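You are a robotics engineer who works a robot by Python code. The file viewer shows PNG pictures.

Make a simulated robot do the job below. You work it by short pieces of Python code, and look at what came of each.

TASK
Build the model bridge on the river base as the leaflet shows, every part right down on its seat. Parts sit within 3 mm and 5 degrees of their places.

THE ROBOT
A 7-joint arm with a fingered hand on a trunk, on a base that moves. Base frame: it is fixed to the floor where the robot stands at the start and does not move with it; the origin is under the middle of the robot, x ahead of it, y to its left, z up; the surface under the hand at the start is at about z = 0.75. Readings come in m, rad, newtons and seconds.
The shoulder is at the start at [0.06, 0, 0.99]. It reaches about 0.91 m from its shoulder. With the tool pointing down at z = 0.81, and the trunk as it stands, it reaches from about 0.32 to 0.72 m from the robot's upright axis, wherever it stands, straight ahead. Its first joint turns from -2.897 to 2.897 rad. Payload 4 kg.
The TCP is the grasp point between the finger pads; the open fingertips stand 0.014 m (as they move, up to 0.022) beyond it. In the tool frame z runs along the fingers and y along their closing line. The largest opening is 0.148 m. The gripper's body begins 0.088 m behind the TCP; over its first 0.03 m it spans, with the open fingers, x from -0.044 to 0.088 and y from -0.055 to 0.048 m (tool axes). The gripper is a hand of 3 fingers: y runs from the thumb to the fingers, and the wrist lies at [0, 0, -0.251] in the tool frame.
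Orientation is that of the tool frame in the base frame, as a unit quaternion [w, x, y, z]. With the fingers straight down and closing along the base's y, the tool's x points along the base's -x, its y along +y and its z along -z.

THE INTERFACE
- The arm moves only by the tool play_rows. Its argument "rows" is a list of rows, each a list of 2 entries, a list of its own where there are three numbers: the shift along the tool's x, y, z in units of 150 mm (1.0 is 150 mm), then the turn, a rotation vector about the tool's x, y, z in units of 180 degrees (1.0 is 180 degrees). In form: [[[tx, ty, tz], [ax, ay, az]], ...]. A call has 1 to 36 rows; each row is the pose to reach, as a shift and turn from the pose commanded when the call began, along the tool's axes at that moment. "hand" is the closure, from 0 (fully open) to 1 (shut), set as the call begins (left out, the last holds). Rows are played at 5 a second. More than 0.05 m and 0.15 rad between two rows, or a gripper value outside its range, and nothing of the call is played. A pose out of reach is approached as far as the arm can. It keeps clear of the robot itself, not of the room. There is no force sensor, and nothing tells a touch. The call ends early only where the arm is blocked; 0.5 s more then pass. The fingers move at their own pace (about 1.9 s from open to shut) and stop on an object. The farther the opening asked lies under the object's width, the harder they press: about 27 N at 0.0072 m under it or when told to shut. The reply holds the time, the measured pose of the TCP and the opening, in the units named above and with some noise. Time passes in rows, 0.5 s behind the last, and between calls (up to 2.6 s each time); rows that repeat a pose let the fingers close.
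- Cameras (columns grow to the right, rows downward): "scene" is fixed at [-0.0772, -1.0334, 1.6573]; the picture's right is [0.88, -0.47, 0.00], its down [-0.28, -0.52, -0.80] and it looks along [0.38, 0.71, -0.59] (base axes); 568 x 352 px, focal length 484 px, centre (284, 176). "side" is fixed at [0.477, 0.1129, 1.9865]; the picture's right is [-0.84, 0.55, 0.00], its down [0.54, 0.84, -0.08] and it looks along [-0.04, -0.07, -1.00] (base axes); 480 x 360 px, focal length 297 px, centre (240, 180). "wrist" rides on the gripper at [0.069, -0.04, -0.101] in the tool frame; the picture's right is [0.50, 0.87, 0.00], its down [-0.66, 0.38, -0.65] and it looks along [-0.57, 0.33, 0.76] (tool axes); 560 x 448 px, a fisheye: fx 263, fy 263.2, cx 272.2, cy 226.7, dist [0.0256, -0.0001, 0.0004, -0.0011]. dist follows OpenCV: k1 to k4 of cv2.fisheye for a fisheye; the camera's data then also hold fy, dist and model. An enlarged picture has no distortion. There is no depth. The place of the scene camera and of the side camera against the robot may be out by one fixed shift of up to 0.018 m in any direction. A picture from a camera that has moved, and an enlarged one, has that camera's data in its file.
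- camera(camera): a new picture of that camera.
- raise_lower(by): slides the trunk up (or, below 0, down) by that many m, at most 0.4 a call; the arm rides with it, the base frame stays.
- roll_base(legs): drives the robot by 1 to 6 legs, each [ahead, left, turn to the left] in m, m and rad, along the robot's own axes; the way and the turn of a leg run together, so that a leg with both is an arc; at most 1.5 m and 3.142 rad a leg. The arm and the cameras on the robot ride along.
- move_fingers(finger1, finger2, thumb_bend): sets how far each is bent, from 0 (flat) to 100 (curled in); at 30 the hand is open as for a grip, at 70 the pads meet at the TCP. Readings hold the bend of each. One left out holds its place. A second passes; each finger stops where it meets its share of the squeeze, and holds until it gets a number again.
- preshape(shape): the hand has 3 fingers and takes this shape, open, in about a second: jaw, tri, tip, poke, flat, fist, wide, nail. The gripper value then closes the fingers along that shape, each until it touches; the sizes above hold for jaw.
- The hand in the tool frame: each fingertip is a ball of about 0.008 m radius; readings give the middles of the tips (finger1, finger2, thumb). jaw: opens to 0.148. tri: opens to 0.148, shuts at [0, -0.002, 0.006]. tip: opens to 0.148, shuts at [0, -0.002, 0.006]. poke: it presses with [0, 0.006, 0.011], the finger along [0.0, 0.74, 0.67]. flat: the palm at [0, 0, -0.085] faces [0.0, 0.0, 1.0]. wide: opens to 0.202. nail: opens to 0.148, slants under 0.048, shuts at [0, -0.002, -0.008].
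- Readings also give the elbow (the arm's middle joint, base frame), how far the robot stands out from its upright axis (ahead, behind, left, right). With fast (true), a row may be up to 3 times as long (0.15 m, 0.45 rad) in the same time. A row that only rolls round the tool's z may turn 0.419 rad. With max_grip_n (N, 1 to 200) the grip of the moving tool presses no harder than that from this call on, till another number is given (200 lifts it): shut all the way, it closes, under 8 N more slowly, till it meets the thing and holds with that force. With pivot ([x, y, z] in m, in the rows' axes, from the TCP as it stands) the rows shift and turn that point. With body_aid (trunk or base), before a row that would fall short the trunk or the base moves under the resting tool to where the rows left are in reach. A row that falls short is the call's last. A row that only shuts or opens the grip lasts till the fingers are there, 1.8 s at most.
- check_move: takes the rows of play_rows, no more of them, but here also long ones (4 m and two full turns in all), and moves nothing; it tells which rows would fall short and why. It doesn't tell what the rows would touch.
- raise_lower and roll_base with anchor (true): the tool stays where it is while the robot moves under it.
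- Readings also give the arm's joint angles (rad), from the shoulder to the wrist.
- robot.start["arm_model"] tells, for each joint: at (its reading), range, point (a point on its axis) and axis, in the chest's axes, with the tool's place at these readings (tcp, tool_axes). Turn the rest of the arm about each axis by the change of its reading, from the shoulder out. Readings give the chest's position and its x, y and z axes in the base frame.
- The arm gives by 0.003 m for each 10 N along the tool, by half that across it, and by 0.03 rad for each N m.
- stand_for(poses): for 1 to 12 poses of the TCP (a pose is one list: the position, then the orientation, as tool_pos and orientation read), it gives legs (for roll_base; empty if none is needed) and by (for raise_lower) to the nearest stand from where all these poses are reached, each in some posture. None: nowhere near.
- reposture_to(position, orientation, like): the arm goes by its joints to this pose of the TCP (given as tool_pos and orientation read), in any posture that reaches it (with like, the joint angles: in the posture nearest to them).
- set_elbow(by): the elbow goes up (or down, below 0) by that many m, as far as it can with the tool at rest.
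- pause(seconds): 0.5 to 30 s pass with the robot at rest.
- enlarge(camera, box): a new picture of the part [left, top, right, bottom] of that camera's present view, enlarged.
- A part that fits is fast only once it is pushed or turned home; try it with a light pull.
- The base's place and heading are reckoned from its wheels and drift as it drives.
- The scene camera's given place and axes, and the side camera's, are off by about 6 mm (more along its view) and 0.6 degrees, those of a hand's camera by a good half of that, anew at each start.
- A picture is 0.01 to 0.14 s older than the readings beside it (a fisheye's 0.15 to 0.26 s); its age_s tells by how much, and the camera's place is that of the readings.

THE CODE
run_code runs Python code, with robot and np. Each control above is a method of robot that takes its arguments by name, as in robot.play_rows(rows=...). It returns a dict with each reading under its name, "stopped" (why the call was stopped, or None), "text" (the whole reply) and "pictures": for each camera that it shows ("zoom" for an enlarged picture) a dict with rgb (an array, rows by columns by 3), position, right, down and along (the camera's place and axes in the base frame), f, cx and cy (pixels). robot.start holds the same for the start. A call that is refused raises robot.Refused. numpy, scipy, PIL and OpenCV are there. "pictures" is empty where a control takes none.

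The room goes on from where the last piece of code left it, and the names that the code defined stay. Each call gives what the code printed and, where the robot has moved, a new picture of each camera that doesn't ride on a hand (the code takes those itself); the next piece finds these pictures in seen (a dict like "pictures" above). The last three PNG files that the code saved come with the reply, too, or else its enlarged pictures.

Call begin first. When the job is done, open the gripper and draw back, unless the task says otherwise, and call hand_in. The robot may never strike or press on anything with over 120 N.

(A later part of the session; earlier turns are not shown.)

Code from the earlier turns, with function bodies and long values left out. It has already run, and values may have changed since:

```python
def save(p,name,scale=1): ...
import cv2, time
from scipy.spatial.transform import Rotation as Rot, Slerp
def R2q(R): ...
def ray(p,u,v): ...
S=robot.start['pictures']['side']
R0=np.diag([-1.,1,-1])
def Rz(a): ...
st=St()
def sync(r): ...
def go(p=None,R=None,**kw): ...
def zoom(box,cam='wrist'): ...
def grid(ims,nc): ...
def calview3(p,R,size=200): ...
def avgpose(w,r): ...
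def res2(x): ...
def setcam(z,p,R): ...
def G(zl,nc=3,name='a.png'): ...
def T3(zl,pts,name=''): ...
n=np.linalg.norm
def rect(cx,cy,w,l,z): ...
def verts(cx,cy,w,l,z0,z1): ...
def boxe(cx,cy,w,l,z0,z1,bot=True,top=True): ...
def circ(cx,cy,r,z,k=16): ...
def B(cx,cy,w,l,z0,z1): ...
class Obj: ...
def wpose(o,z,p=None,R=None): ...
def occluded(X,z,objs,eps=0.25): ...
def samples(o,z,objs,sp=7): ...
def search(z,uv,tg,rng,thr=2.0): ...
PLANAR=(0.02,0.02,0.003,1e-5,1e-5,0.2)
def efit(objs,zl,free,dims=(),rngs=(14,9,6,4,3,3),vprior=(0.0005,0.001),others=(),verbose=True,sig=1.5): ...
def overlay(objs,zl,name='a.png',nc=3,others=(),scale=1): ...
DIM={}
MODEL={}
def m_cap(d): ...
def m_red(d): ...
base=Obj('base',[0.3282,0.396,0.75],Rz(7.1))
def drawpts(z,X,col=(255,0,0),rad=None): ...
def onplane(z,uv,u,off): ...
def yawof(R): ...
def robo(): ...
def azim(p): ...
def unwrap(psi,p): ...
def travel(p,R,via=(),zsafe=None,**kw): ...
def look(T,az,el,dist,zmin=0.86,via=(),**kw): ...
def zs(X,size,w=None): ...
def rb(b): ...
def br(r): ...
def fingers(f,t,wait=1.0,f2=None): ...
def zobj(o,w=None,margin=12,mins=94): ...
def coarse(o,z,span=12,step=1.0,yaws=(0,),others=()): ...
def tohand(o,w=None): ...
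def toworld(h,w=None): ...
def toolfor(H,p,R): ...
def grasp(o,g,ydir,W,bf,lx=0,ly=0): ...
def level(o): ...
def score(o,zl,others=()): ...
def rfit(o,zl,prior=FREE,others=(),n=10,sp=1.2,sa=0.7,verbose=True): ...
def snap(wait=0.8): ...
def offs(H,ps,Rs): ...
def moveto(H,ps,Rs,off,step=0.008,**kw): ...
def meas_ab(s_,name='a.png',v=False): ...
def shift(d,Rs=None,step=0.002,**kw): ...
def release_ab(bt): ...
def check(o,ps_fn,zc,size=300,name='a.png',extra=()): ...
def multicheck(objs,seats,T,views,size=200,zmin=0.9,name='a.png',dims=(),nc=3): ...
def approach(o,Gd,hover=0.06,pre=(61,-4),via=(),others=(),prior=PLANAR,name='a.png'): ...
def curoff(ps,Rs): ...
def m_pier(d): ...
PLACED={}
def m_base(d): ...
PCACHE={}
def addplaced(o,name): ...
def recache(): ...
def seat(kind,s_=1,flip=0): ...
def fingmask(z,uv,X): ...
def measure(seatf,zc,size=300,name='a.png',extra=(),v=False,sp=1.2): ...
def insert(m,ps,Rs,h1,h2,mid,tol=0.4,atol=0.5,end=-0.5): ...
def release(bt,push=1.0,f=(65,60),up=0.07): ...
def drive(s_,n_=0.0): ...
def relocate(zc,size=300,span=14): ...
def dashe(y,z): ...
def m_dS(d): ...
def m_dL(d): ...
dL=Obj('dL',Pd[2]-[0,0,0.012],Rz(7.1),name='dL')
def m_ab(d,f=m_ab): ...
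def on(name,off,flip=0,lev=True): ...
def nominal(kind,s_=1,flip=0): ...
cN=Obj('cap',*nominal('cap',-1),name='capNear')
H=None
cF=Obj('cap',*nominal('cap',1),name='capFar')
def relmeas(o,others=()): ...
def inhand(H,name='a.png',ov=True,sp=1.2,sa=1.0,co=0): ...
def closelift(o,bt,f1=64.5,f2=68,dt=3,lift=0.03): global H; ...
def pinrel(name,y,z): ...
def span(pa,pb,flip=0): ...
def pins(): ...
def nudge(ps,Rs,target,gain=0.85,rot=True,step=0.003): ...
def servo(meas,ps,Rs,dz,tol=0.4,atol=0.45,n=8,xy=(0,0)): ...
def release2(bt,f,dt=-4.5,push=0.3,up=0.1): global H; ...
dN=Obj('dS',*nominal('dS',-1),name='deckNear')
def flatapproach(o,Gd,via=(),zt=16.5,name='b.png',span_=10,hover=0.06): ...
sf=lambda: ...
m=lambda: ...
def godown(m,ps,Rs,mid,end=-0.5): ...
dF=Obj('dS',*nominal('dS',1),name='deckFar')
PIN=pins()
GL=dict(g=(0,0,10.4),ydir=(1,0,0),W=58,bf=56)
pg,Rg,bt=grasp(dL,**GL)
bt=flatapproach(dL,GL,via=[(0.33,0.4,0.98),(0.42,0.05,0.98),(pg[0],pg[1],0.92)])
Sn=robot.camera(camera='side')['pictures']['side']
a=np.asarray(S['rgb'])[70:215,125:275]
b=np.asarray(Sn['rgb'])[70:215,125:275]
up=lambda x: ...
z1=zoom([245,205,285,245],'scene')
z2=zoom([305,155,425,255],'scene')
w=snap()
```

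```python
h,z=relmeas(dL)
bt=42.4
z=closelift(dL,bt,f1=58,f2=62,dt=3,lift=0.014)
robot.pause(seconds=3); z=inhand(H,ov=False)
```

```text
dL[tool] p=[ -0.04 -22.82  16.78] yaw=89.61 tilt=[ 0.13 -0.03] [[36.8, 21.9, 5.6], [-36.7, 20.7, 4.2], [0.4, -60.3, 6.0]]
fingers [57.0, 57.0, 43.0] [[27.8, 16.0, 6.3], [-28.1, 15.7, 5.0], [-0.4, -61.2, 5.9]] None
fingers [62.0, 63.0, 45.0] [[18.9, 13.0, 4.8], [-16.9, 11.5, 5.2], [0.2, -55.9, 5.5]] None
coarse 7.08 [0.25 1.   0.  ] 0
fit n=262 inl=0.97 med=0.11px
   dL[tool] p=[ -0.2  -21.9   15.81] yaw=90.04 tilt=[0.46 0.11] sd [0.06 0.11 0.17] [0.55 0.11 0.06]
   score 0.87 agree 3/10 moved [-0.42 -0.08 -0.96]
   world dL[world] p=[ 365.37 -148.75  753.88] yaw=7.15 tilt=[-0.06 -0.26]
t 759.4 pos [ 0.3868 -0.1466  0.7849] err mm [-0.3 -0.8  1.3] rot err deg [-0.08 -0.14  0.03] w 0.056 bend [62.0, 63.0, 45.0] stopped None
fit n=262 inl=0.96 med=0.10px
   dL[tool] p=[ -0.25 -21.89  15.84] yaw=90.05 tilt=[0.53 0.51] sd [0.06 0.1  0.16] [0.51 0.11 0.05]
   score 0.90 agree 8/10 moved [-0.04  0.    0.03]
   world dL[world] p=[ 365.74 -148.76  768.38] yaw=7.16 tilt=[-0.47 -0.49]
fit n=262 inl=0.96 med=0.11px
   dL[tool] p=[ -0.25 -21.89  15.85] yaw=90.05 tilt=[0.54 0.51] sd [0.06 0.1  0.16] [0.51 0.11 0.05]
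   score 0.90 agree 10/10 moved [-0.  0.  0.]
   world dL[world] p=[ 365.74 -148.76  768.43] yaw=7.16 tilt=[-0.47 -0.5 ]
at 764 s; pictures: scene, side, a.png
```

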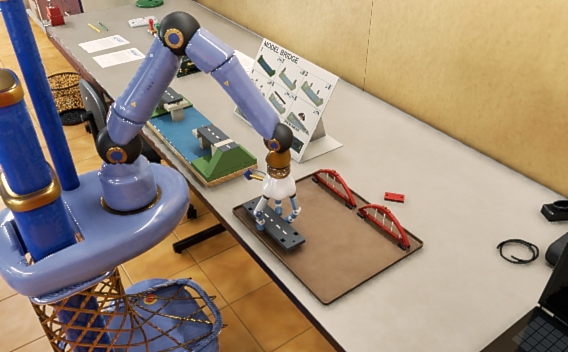

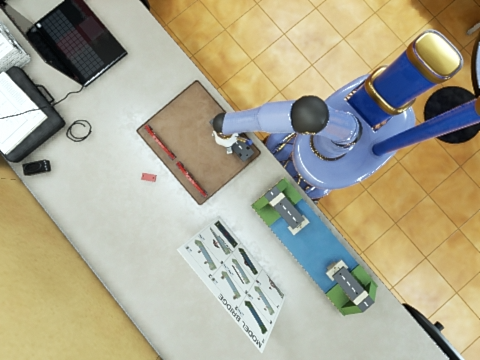

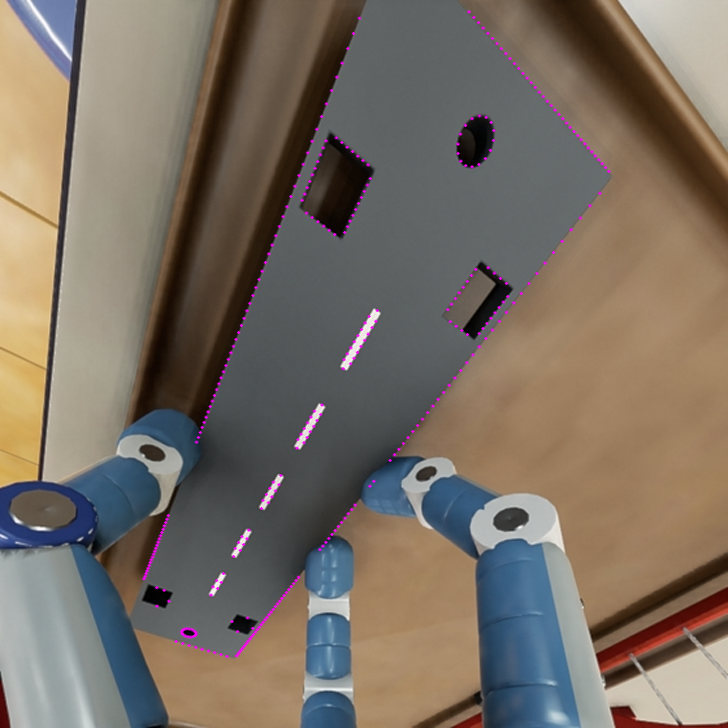

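```python
PIN=pins(); sf=lambda:span(PIN[2],PIN[3],0)
level(base); base.p[2]=0.7499; ps,Rs=sf(); pt,Rt=toolfor(H,ps+[0,0,0.05],Rs); print(pt,yawof(Rt))
go(st.p+[0.01,0,0.155],step=0.015,quiet=True)
r=travel(pt,Rt,via=[(0.40,0.1,0.94),(pt[0],pt[1],0.935)],step=0.02); print(r['joint angles'])
m=lambda:measure(sf,[base.at((0,85,100))],size=220,extra=[(base.at((0,-130,100)),170)])
ps,Rs=m()
moveto(H,ps,Rs,(0,0,22),step=0.008); ps,Rs=m()
```

```text
[0.3516 0.3979 0.9134] -83.2288791074065
t 773.3 pos [0.3537 0.3985 0.9113] err mm [ 2.1  0.6 -2.1] rot err deg [ 0.09  0.01 -0.12] w 0.0561 bend [63.0, 64.0, 45.0] stopped None
[-0.461, 0.323, 0.232, 1.791, -0.07, 1.038, 0.744]
0.86 dL[tool] p=[ -0.24 -21.88  15.88] yaw=90.04 tilt=[0.63 0.65] 0.85 base[world] p=[330.06 394.88 749.05] yaw=6.87 tilt=[ 0.02 -0.21]
  >> offset from seat mm [ 3.13  0.67 48.7 ] deg [-0.1   0.09 -0.14]
0.89 dL[tool] p=[ -0.25 -21.86  15.87] yaw=90.05 tilt=[0.67 0.63] 0.9 base[world] p=[330.32 395.06 750.01] yaw=6.92 tilt=[ 0.08 -0.08]
  >> offset from seat mm [-0.6  -0.11 22.67] deg [-0.12 -0.06 -0.18]
at 776 s; pictures: scene, side, a.png
```

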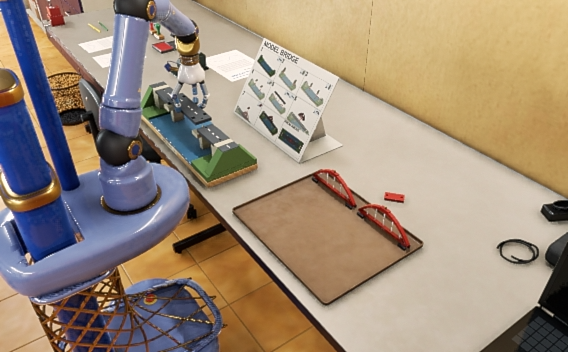

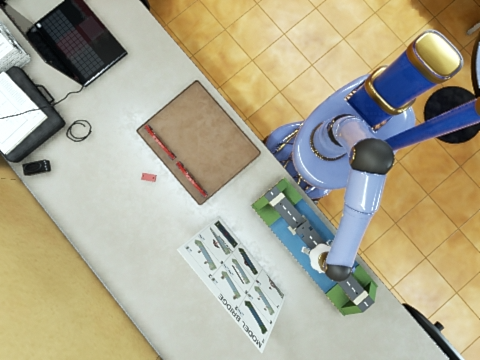

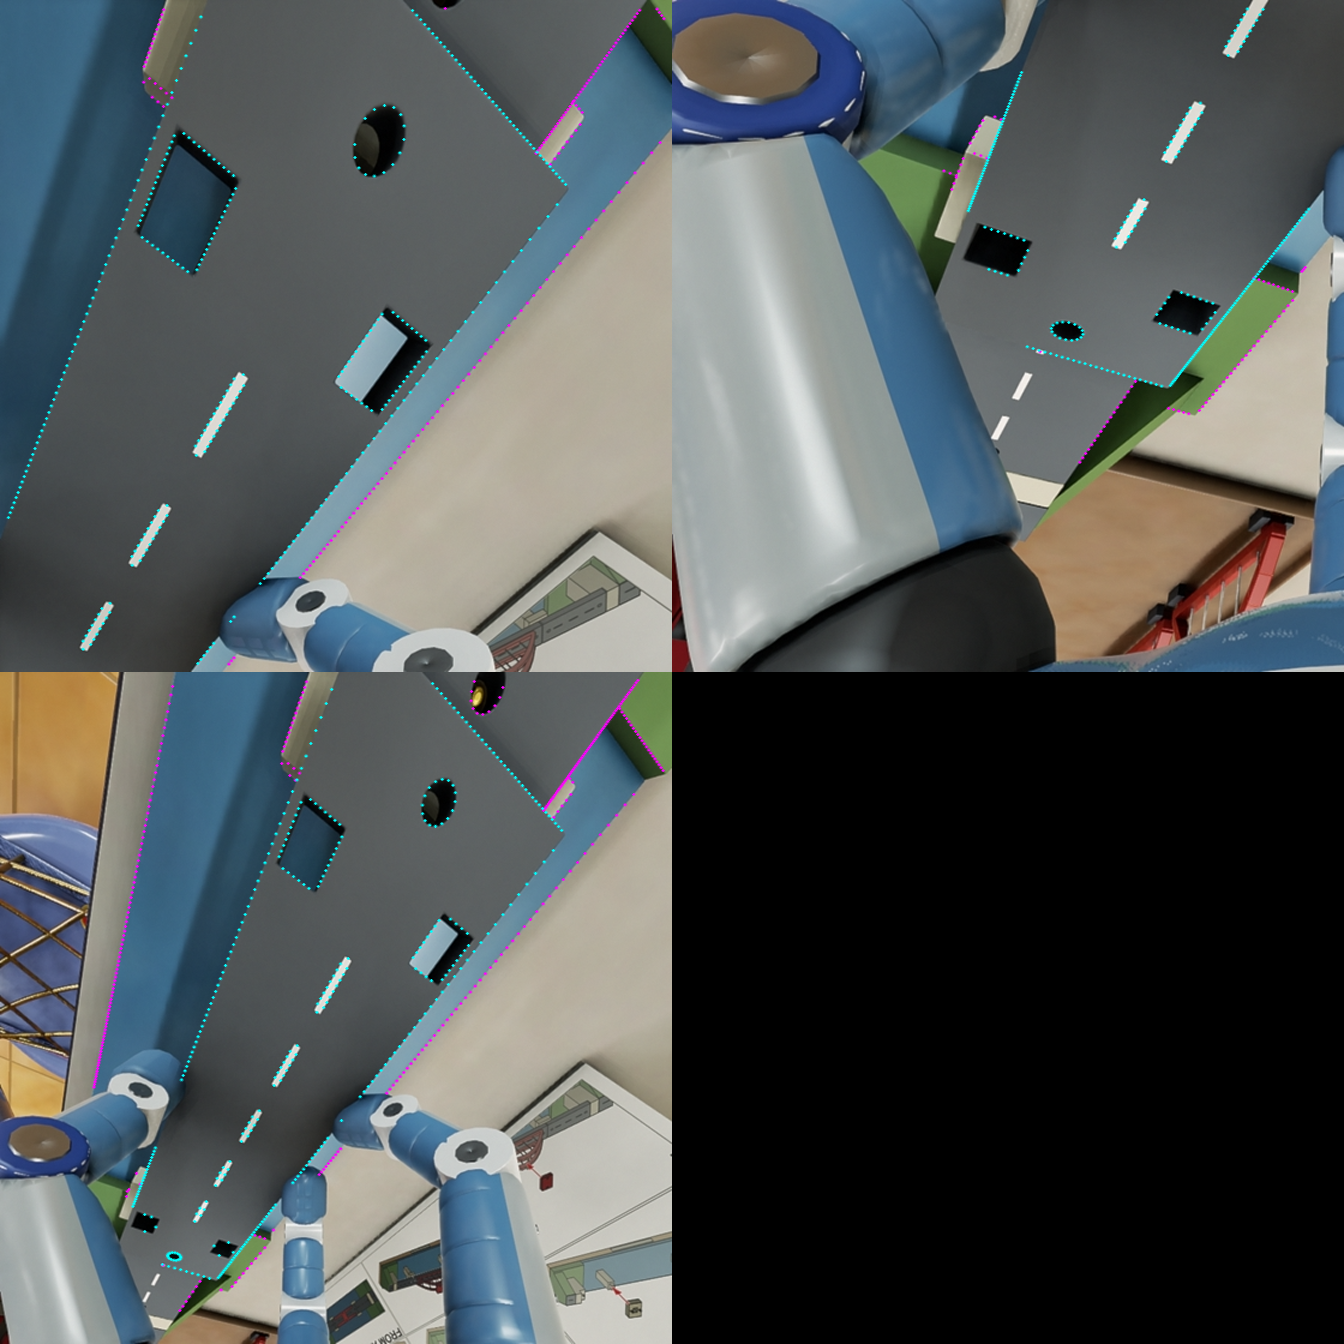

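```python
DB=np.array([0.22,0.7,0.17])
ps,Rs,ok=servo(m,ps,Rs,14.5,tol=0.5,atol=0.5); print(ok)
if ok: ps,Rs=godown(m,ps,Rs,4.5,end=-0.2)
```

```text
0.9 dL[tool] p=[ -0.24 -21.87  15.88] yaw=90.04 tilt=[0.68 0.64] 0.89 base[world] p=[330.62 394.77 749.74] yaw=6.90 tilt=[-0.   -0.06]
  >> offset from seat mm [ 0.42 -0.08 14.7 ] deg [-0.11 -0.09 -0.18]
True
0.89 dL[tool] p=[ -0.21 -21.91  15.84] yaw=89.97 tilt=[0.6  0.47] 0.87 base[world] p=[331.45 394.62 750.19] yaw=6.97 tilt=[ 0.05 -0.06]
  >> offset from seat mm [0.4  1.12 4.33] deg [ 0.02 -0.02 -0.1 ]
0.91 dL[tool] p=[ -0.19 -21.94  15.56] yaw=90.04 tilt=[0.34 0.49] 0.76 base[world] p=[330.6  394.76 749.7 ] yaw=6.81 tilt=[-0.14  0.09]
  >> offset from seat mm [ 0.3  -0.77  0.4 ] deg [ 0.14  0.24 -0.1 ]
at 782 s; pictures: scene, side, a.png
```

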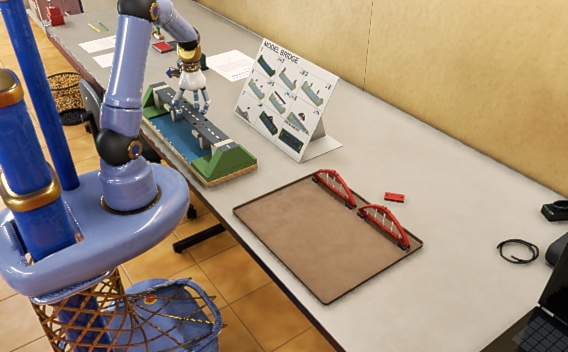

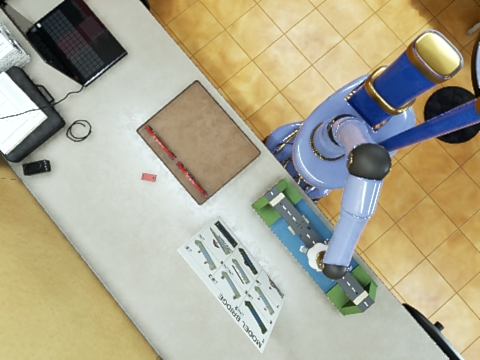

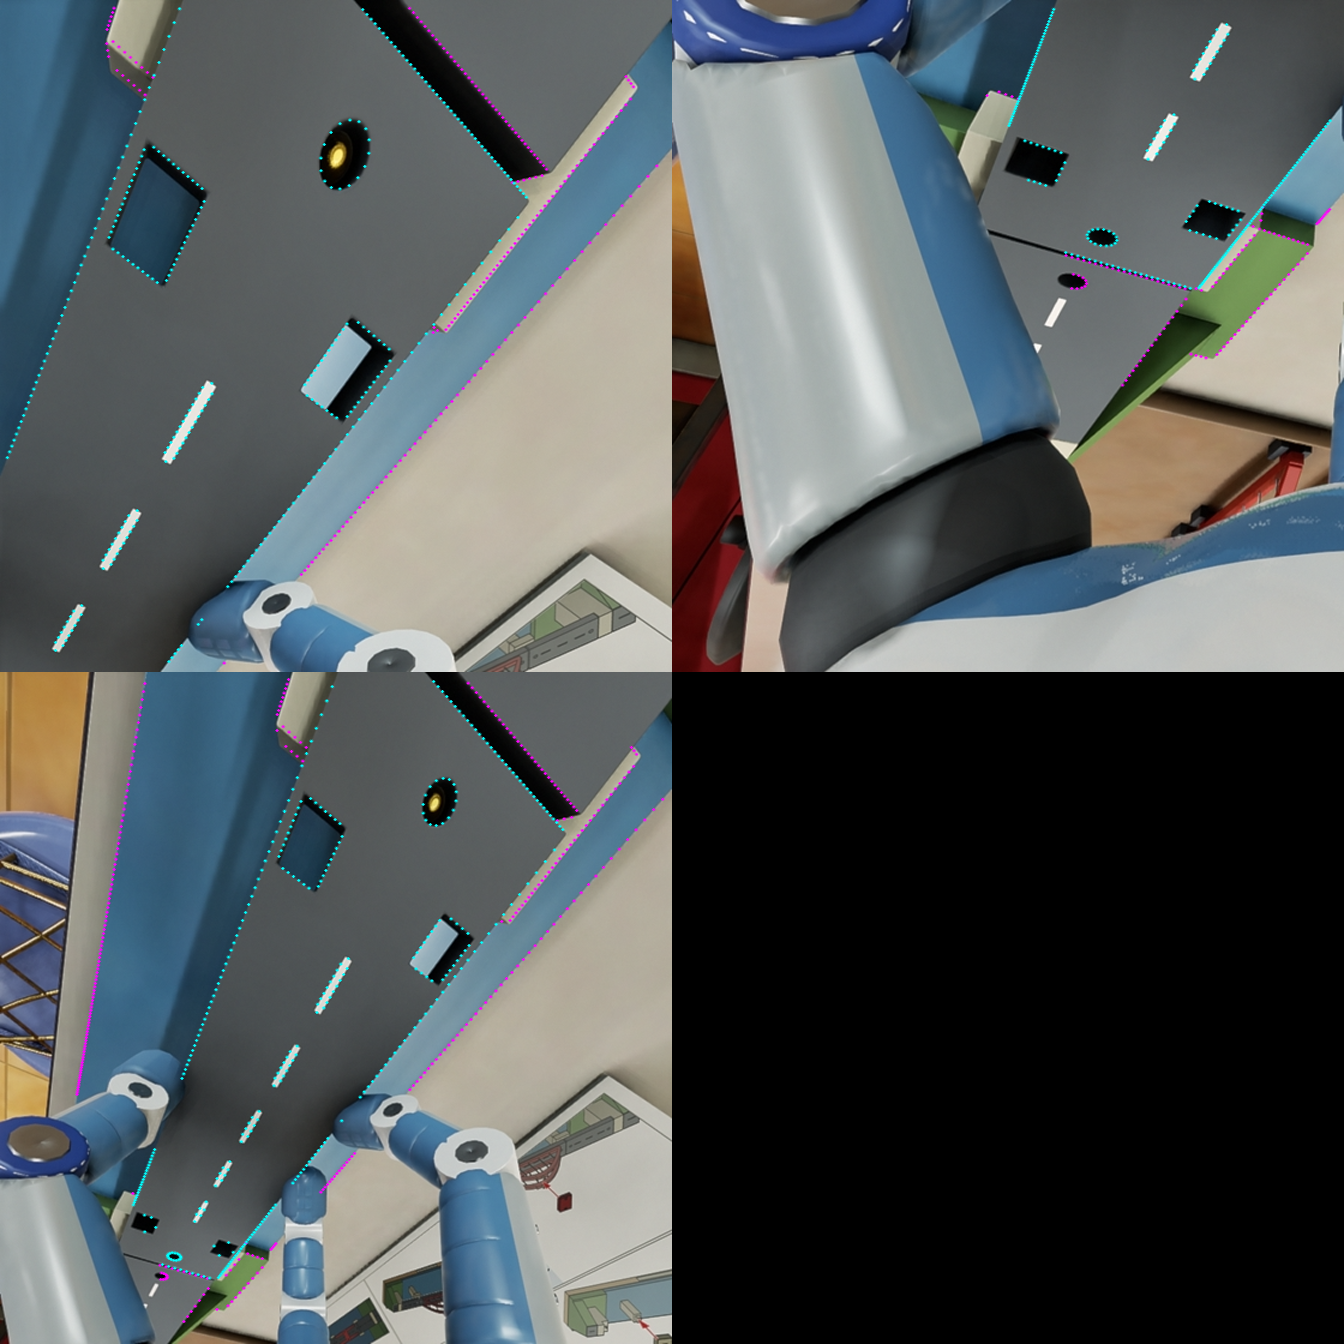

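```python
shift((0,0.4,0),Rs)
release2(bt,54,dt=-3,push=0.2)
fingers(35,35,wait=0)
dM=Obj('dL',*nominal('dL',0),name='deckMain')
for k in ['capNear','capFar','deckNear','deckFar']: PLACED.pop(k,None)
recache()
def views(lst,zmin=0.9):
    zl=[]
    for T,az,el,dd,size in lst:
        w=look(base.at(T),az,el,dd,zmin=zmin); zl.append(zs(base.at(T),size))
    return zl
def jointfit(objs,seats,zl,name='a.png',nc=3,dims=()):
    level(base)
    for o,f in zip(objs,seats): o.p,o.R=f()
    efit([base],zl,[PLANAR],others=objs,rngs=(8,5,3),verbose=False)
    for o,f in zip(objs,seats): o.p,o.R=f()
    efit([base]+objs,zl,[PLANAR]+[(0.002,0.002,0.002,0.02,0.02,0.03)]*len(objs),rngs=(6,4,3,2,2),vprior=(0.0006,0.0015),dims=dims,verbose=bool(dims))
    print(base)
    for o,f in zip(objs,seats):
        ps,Rs=f(); print(o.name,'offset mm',np.round((o.p-ps)@Rs*1000,2),'deg',np.round(np.degrees(Rot.from_matrix(Rs.T@o.R).as_rotvec()),2),'score',round(score(o,zl,[base]+[x for x in objs if x is not o])[0],2))
    overlay([base]+objs,zl,name,nc=nc)
zl=views([((0,110,90),20,48,0.28,220),((0,90,90),110,55,0.28,220),((0,-100,90),70,55,0.28,220),((0,-110,90),5,50,0.28,220),((0,-100,90),-90,55,0.28,220),((0,60,90),-60,60,0.28,240)])
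UP=[cN,cF,dN,dF,dM]; UPS=[lambda:nominal('cap',-1),lambda:nominal('cap',1),lambda:nominal('dS',-1),lambda:nominal('dS',1),lambda:nominal('dL',0)]
jointfit(UP,UPS,zl)
for o in UP: addplaced(o,o.name)
```

```text
fingers [54.0, 54.0, 41.0] [[32.0, 18.3, 5.8], [-33.1, 18.9, 6.2], [0.5, -64.3, 5.7]] None
fingers [35.0, 35.0, 35.0] [[63.2, 35.2, 6.2], [-63.3, 36.5, 6.2], [-0.8, -73.2, 5.3]] None
look 20 48 0.28 [0.242 0.477 0.976] None [-0.668, 0.126, 0.487, 1.901, -0.38, 0.972, 0.08]
look 110 55 0.28 [0.341 0.425 0.985] None [-0.232, 0.241, 0.468, 1.702, 0.073, 1.131, -2.171]
look 70 55 0.28 [0.321 0.236 0.985] None [0.017, -0.229, 0.223, 2.187, 0.23, 1.068, -2.026]
look 5 50 0.28 [0.269 0.279 0.979] None [0.267, -0.485, 0.768, 2.318, 0.225, 0.949, -0.618]
look -90 55 0.28 [0.343 0.359 0.985] None [1.489, -0.627, 1.735, 1.663, 0.445, 1.466, 0.852]
look -60 60 0.28 [0.299 0.498 0.99 ] None [1.496, -0.681, 1.96, 1.388, 0.518, 1.482, 0.651]
base[world] p=[330.85 394.88 749.76] yaw=6.85 tilt=[ 0. -0.]
capNear offset mm [-0.7  -0.11  0.13] deg [ 0.02 -0.35 -0.43] score 0.83
capFar offset mm [ 0.18 -0.56  0.03] deg [ 0.08 -0.13  0.66] score 0.75
deckNear offset mm [-0.87  0.07  0.16] deg [0.02 0.12 0.65] score 0.86
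deckFar offset mm [ 0.36 -0.3   0.18] deg [0.01 0.22 0.08] score 0.8
deckMain offset mm [-0.72 -0.59  0.09] deg [-0.02 -0.   -0.25] score 0.86
at 809 s; pictures: scene, side, a.png
```

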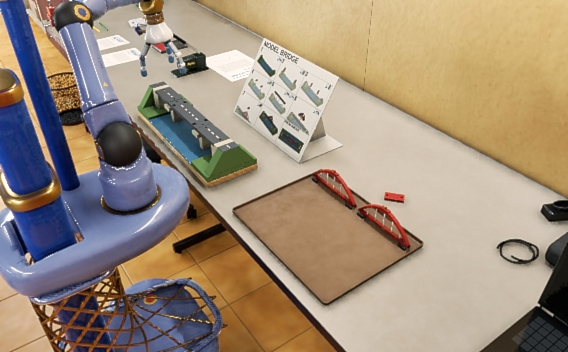

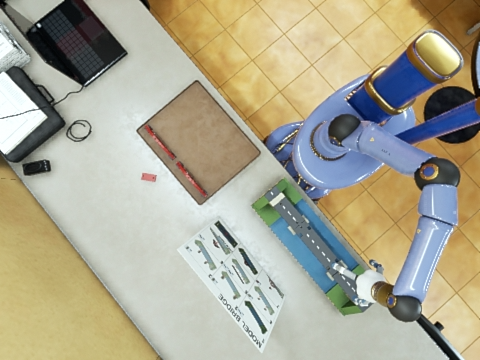

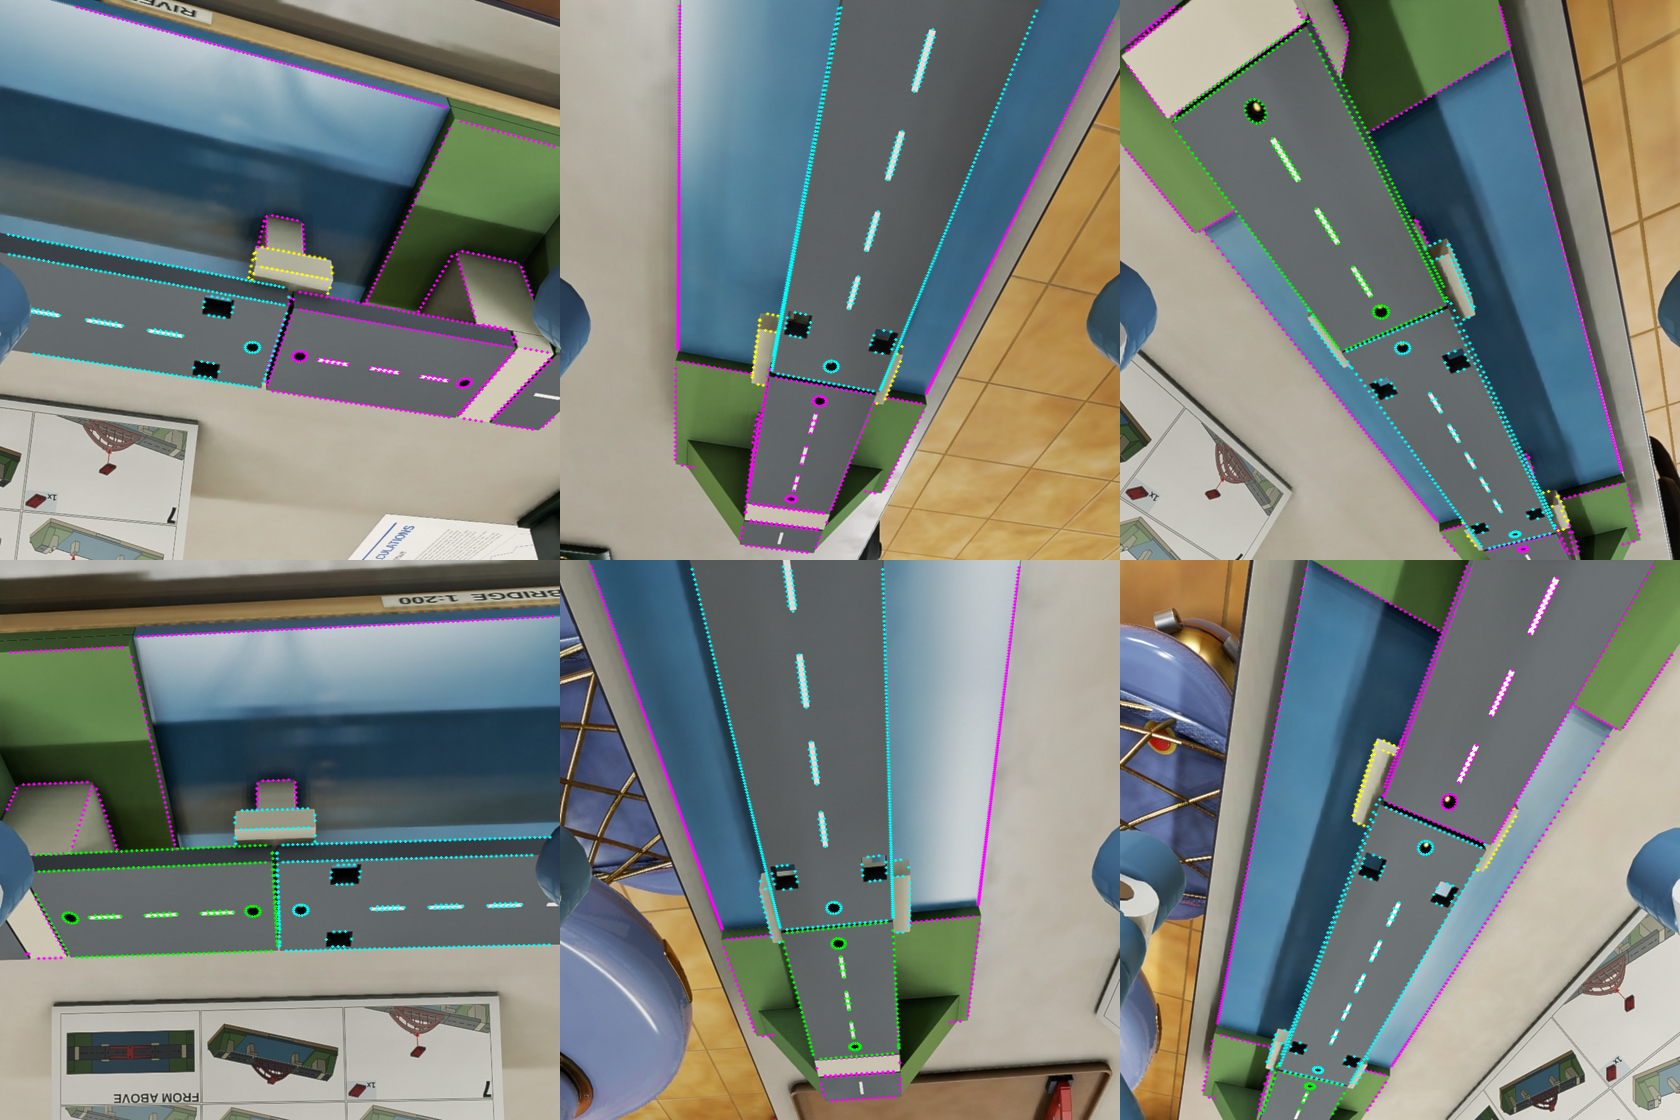

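```python
fingers(30,30,wait=0)
r=travel([0.45,-0.1,1.05],Rz(-23)@R0,via=[(0.36,0.3,1.03),(0.42,0.1,1.05)]); print(r['joint angles'])
r=robot.reposture_to(position=[0.45,-0.1,1.05],orientation=R2q(Rz(-23)@R0),like=[0.55,0.2,0,1.6,0,1.35,-1.6]); sync(r); print(r['joint angles'])
TA=np.array([0.595,-0.092,0.79]); ZR=[]
for az,el,dd in [(7,32,0.27),(-40,45,0.26),(45,45,0.26),(-83,62,0.25)]:
    w=look(TA,az,el,dd,zmin=0.84); ZR.append(zs(TA,220))
for z in ZR[:1]: save(z,'b.png',2)
G(ZR[1:],3)
```

```text
fingers [31.0, 30.0, 30.0] [[69.0, 40.5, 5.8], [-71.4, 40.3, 6.3], [-0.1, -81.6, 6.1]] None
t 814.2 pos [ 0.4519 -0.0993  1.052 ] err mm [1.9 0.7 2. ] rot err deg [-0.2   0.16  0.27] w 0.1268 bend [30.0, 30.0, 30.0] stopped None
[1.501, 0.742, 1.62, 1.456, -0.749, 1.691, -1.005]
[0.688, 0.236, 0.138, 1.471, -0.035, 1.435, -1.58]
look 7 32 0.27 [ 0.489 -0.105  0.894] None [0.991, 0.234, 0.276, 2.142, 0.817, 0.44, -2.452]
look -40 45 0.26 [ 0.539 -0.045  0.908] None [0.038, 0.33, -0.335, 1.866, -0.113, 0.641, -0.461]
look 45 45 0.26 [ 0.543 -0.144  0.908] None [0.89, 0.579, 0.223, 1.456, 0.271, 1.051, -2.527]
look -83 62 0.25 [ 0.591 -0.061  0.916] None [0.129, 0.691, -0.419, 1.23, 0.208, 1.244, 0.023]
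at 831 s; pictures: scene, side, b.png, a.png
```

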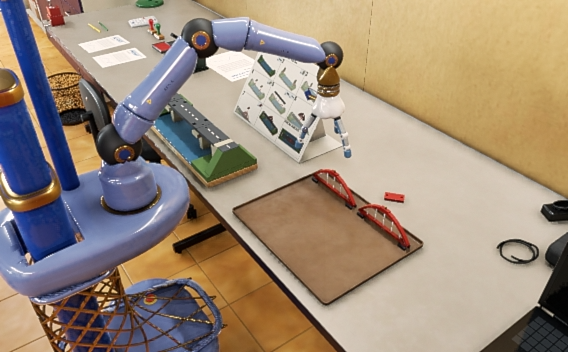

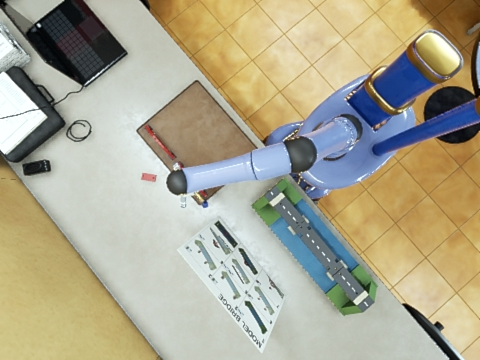

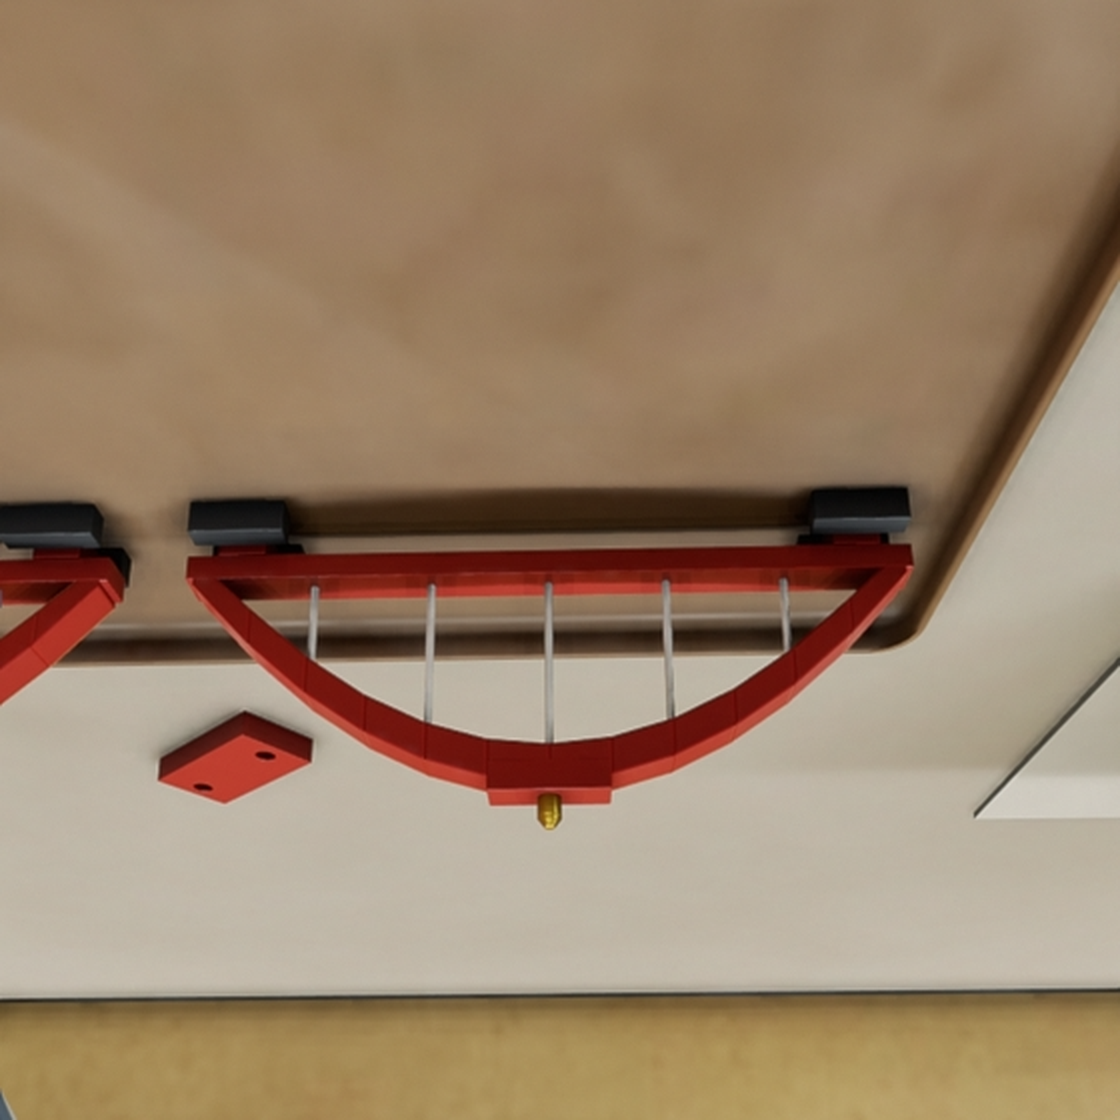

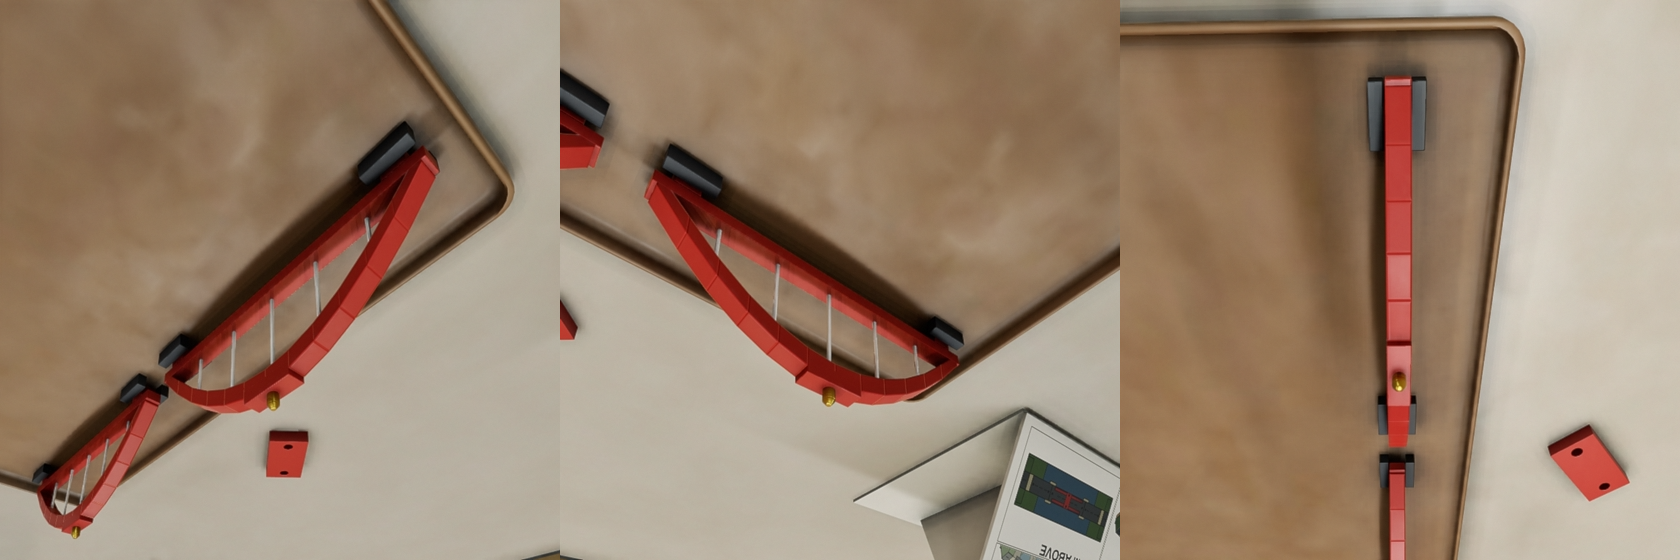

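```python
k1=T3(ZR,[(306,394),(289,367),(298,390),None],'crown+');k2=T3(ZR,[(243,394),(253,393),(247,366),None],'crown-');pn=T3(ZR,[(274.5,413),(273,407),(269,402),(279,387)],'pin')
e1=T3(ZR,[(455.5,272.5),(422,146),None,None],'chord+');e2=T3(ZR,[(94,278.5),None,(97,169),None],'chord-')
yaw=np.degrees(np.arctan2(*(e1-e2)[1::-1]))-90; Ra=Rz(yaw); pa=(e1+e2)/2+Ra@[0.005,0,0]; print(yaw,pa,n(e1-e2),(pn-pa)@Ra*1000,(k1-pa)@Ra*1000,(k2-pa)@Ra*1000)
def onface(uv,x=-5):
    z=ZR[0]; d=Ra.T@ray(z,uv[0]/2,uv[1]/2); o=Ra.T@(z['position']-pa)*1000; return np.round(o+d*(x-o[0])/d[0],1)[1:]
for nm,uv in [('chord top R',(914,566)),('chord top L',(187,578)),('chord top mid',(500,573)),('out30',(426,759)),('out45',(362,728)),('out30R',(678,754)),('out45R',(742,719)),('in0',(549,744)),('in15',(489,739)),('in30',(428,722)),('in45',(365,697)),('in30R',(675,718)),('in45R',(735,690)),('in60R',(793,650)),('in75R',(853,595)),('foot R',(833,545)),('foot R2',(879,544)),('foot L',(219,556)),('footL2',(266,555))]: print(nm,onface(uv))
for nm,uv in [('far out30',(428,774)),('far out45',(367,747)),('far out60',(308,708)),('far out30R',(672,772)),('far out45R',(735,743)),('far out60R',(795,699)),('far out75R',(853,643)),('hang',(431,585)),('hang',(315,588)),('hang',(666,581))]: print(nm,onface(uv,5 if 'far' in nm else 0))
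z=ZR[0]; save(dict(rgb=np.asarray(z['rgb'])[230:430,80:480]),'a.png',4)
```

```text
crown+ [ 0.591  -0.0807  0.8262] [2.7  1.49 1.77]
crown- [ 0.5972 -0.108   0.8241] [3.36 2.7  0.97]
pin [ 0.5967 -0.0946  0.8359] [0.88 0.37 0.57 0.17]
chord+ [ 0.579  -0.0049  0.7652] [0.04 0.04]
chord- [ 0.6034 -0.1853  0.7644] [0.34 0.34]
7.694332016385616 [ 0.5962 -0.0944  0.7648] 0.18205636546157294 [ 0.454  -0.2099 71.1273] [-3.3424 14.3302 61.3693] [ -0.8672 -13.6377  59.2809]
chord top R [91.2  6.5]
chord top L [-90.5   6. ]
chord top mid [-11.8   6.3]
out30 [-29.   56.8]
out45 [-44.6  48.4]
out30R [30.8 56.5]
out45R [46.4 47.6]
in0 [ 0.3 53.4]
in15 [-14.1  51.8]
in30 [-28.8  47.1]
in45 [-44.2  40.1]
in30R [30.4 47.1]
in45R [45.1 39.9]
in60R [59.7 29.3]
in75R [75.4 14.4]
foot R [71.6 -0. ]
foot R2 [83.1 -0. ]
foot L [-82.9  -0.2]
footL2 [-70.9  -0.2]
far out30 [-30.   55.9]
far out45 [-45.4  48.4]
far out60 [-60.7  37.3]
far out30R [30.2 56.4]
far out45R [46.1 48.9]
far out60R [61.6 37. ]
far out75R [77.4 21.5]
hang [-29.7   5.9]
hang [-59.4   6.1]
hang [30.1  6. ]
at 831 s; pictures: a.png
```

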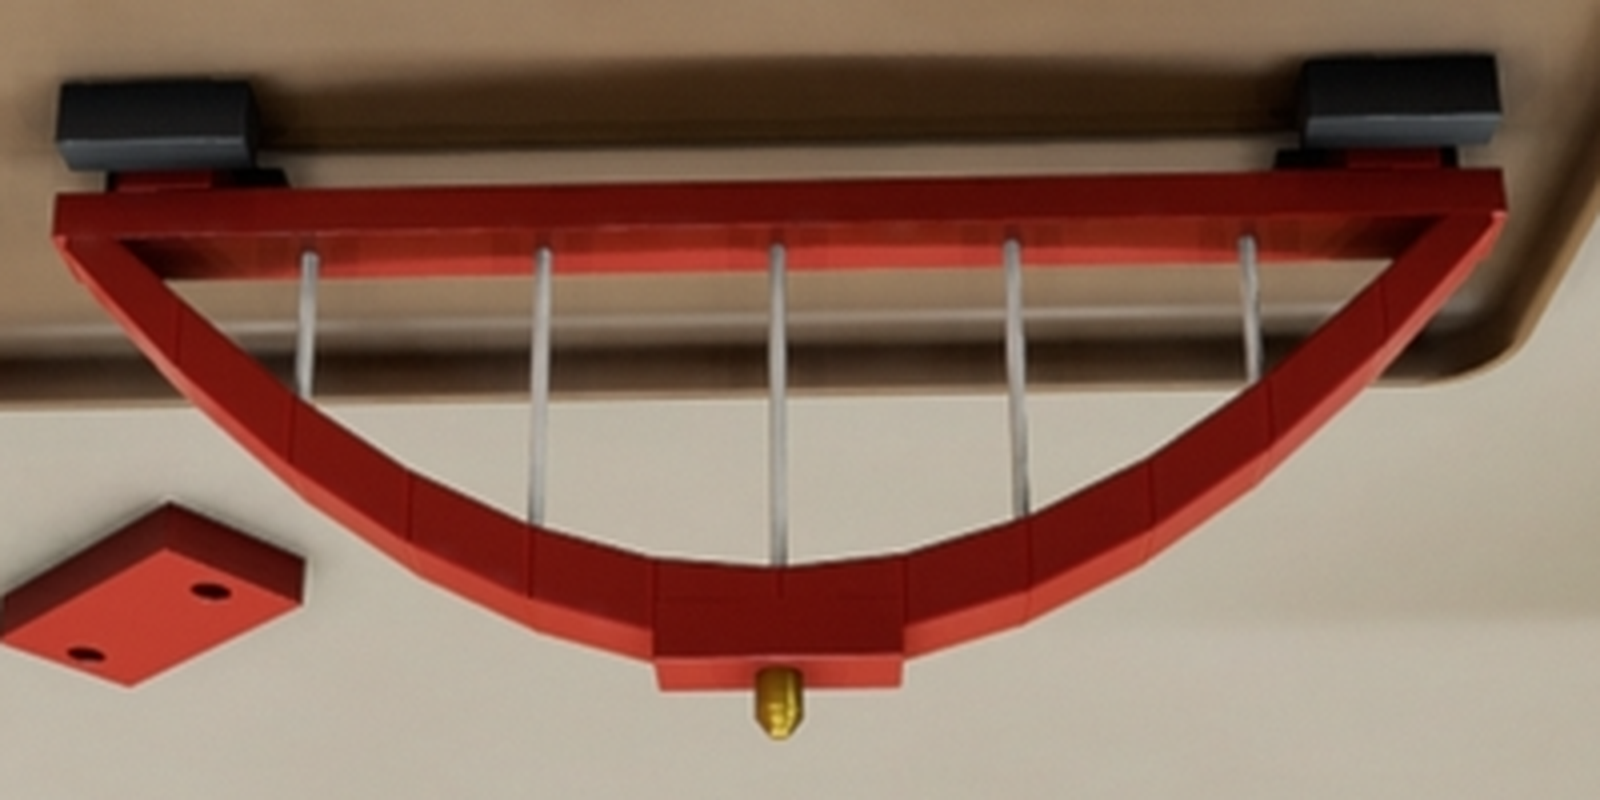

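```python
def occluded(X,z,objs,eps=0.25):
    c=np.array(z['position']); occ=np.zeros(len(X),bool)
    for o in objs:
        p,R=wpose(o,z); X0=(X-p)@R*1000; c0=(c-p)@R*1000
        for bx in MODEL[o.kind](DIM[o.kind])[1]:
            Xl,cl=X0,c0
            if len(bx)==4:
                Xl=X0.copy(); cl=c0.copy(); Xl[:,2]-=bx[2]*(Xl[:,1]-bx[3]); cl[2]-=bx[2]*(cl[1]-bx[3]); e=np.array([eps,0,eps])
            else: e=eps
            d=cl-Xl; d=np.where(np.abs(d)<1e-9,1e-9,d)
            lo=np.array(bx[0])+e; hi=np.array(bx[1])-e
            t1=(lo-Xl)/d; t2=(hi-Xl)/d
            tn=np.minimum(t1,t2).max(1); tf=np.maximum(t1,t2).min(1)
            occ|=(tn<tf)&(tf>0)&(tn<1)
    return occ
def recache():
    PCACHE.clear()
    for name,(kind,p,R) in PLACED.items():
        E,O=MODEL[kind](DIM[kind]); E=(np.array(E,float)@R.T+p).tolist(); Rr=np.round(R); OO=[]
        for bx in O:
            lo,hi=np.array(bx[0]),np.array(bx[1]); c=(lo+hi)/2; h=np.abs(Rr@((hi-lo)/2))
            if len(bx)==4:
                a=R@np.array([0,bx[3],c[2]])+p; sg=Rr[1,1]; cc=R@c+p; cc[2]=a[2]; OO.append((tuple(cc-h),tuple(cc+h),bx[2]*sg,a[1]))
            else: c=R@c+p; OO.append((tuple(c-h),tuple(c+h)))
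        PCACHE[name]=(E,OO)
DIM['arch']=dict(t=10.,L=91.,hc=6.,zc=63.5,yc=15.,o1=60.8,o2=56.4,o3=48.6,o4=37.8,o5=23.5,o6=7.,i0=53.4,i1=51.8,i2=47.1,i3=39.8,i4=29.,i5=14.7)
FOOT=dict(y=78.,l=12.,d=8.,on=False)
def m_arch(d):
    t=d['t']/2; L=d['L']; hc=d['hc']; E=[];O=[B(0,0,2*t,2*L,0,hc),B(0,0,2*t,2*d['yc'],d['i0'],d['zc']),B(0,0,6,6,d['zc']-1,d['zc']+8)]
    out=[(15*k,d[f'o{k}']) for k in range(1,7)]; inn=[(15*k,d[f'i{k}']) for k in range(6)]
    ye=75+15*(d['i5']-hc)/16.4
    E+=rect(0,0,2*t,2*L,0)+verts(0,0,2*t,2*L,0,hc)+rect(0,0,2*t,2*d['yc'],d['zc'])
    for x in(-t,t):
        E+=[((x,-ye,hc),(x,ye,hc))]
        for s_ in(-1,1):
            E+=[((x,s_*a[0],a[1]),(x,s_*b[0],b[1])) for P in(out,inn+[(ye,hc)]) for a,b in zip(P,P[1:])]
    for s_ in(-1,1):
        for k in range(6):
            y0,y1=15*k,15*k+15; zi0=d[f'i{k}']; zi1=d[f'i{k+1}'] if k<5 else d['i5']-16.4; th=(d[f'o{k}'] if k else 62)-zi0
            th=min(th,d[f'o{k+1}']-zi1); ya,yb=sorted([s_*y0,s_*y1])
            O.append(((-t,ya,zi0),(t,yb,zi0+th),s_*(zi1-zi0)/15,s_*y0))
        O.append(B(0,s_*FOOT['y'],2*t,FOOT['l'],-FOOT['d'],0.5))
        if FOOT['on']: E+=boxe(0,s_*FOOT['y'],2*t,FOOT['l'],-FOOT['d'],0,top=False)
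    return E,O
MODEL['arch']=m_arch
ar1=Obj('arch',pa,Ra,name='arch1')
efit([ar1],ZR,[(0.01,0.01,0.003,0.002,0.03,0.1)],dims=[('arch',k) for k in DIM['arch']],rngs=(5,4,3,2,2))
overlay([ar1],ZR,nc=2,scale=1.4)
```

```text
fit n=896 inl=0.95 med=0.15px
   arch1[world] p=[596.66 -94.55 764.  ] yaw=7.59 tilt=[-0.02  0.21] sd [0.39 0.3  0.51] [0.09 0.15 0.08]
   {'arch.t': (np.float64(9.86), np.float64(0.08)), 'arch.L': (np.float64(91.26), np.float64(0.34)), 'arch.hc': (np.float64(6.32), np.float64(0.14)), 'arch.zc': (np.float64(64.78), np.float64(0.29)), 'arch.yc': (np.float64(14.86), np.float64(0.26)), 'arch.o1': (np.float64(61.41), np.float64(0.44)), 'arch.o2': (np.float64(56.83), np.float64(0.38)), 'arch.o3': (np.float64(49.09), np.float64(0.37)), 'arch.o4': (np.float64(38.34), np.float64(0.38)), 'arch.o5': (np.float64(24.3), np.float64(0.41)), 'arch.o6': (np.float64(7.44), np.float64(0.51)), 'arch.i0': (np.float64(53.5), np.float64(0.57)), 'arch.i1': (np.float64(51.81), np.float64(0.49)), 'arch.i2': (np.float64(47.25), np.float64(0.45)), 'arch.i3': (np.float64(39.54), np.float64(0.46)), 'arch.i4': (np.float64(28.83), np.float64(0.48)), 'arch.i5': (np.float64(14.87), np.float64(0.49))}
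   view shifts mm [[0.0, -0.3, -0.2], [0.1, 0.1, 0.2], [-0.1, 0.2, 0.1], [-0.1, 0.0, -0.0]]
at 831 s; pictures: a.png
```

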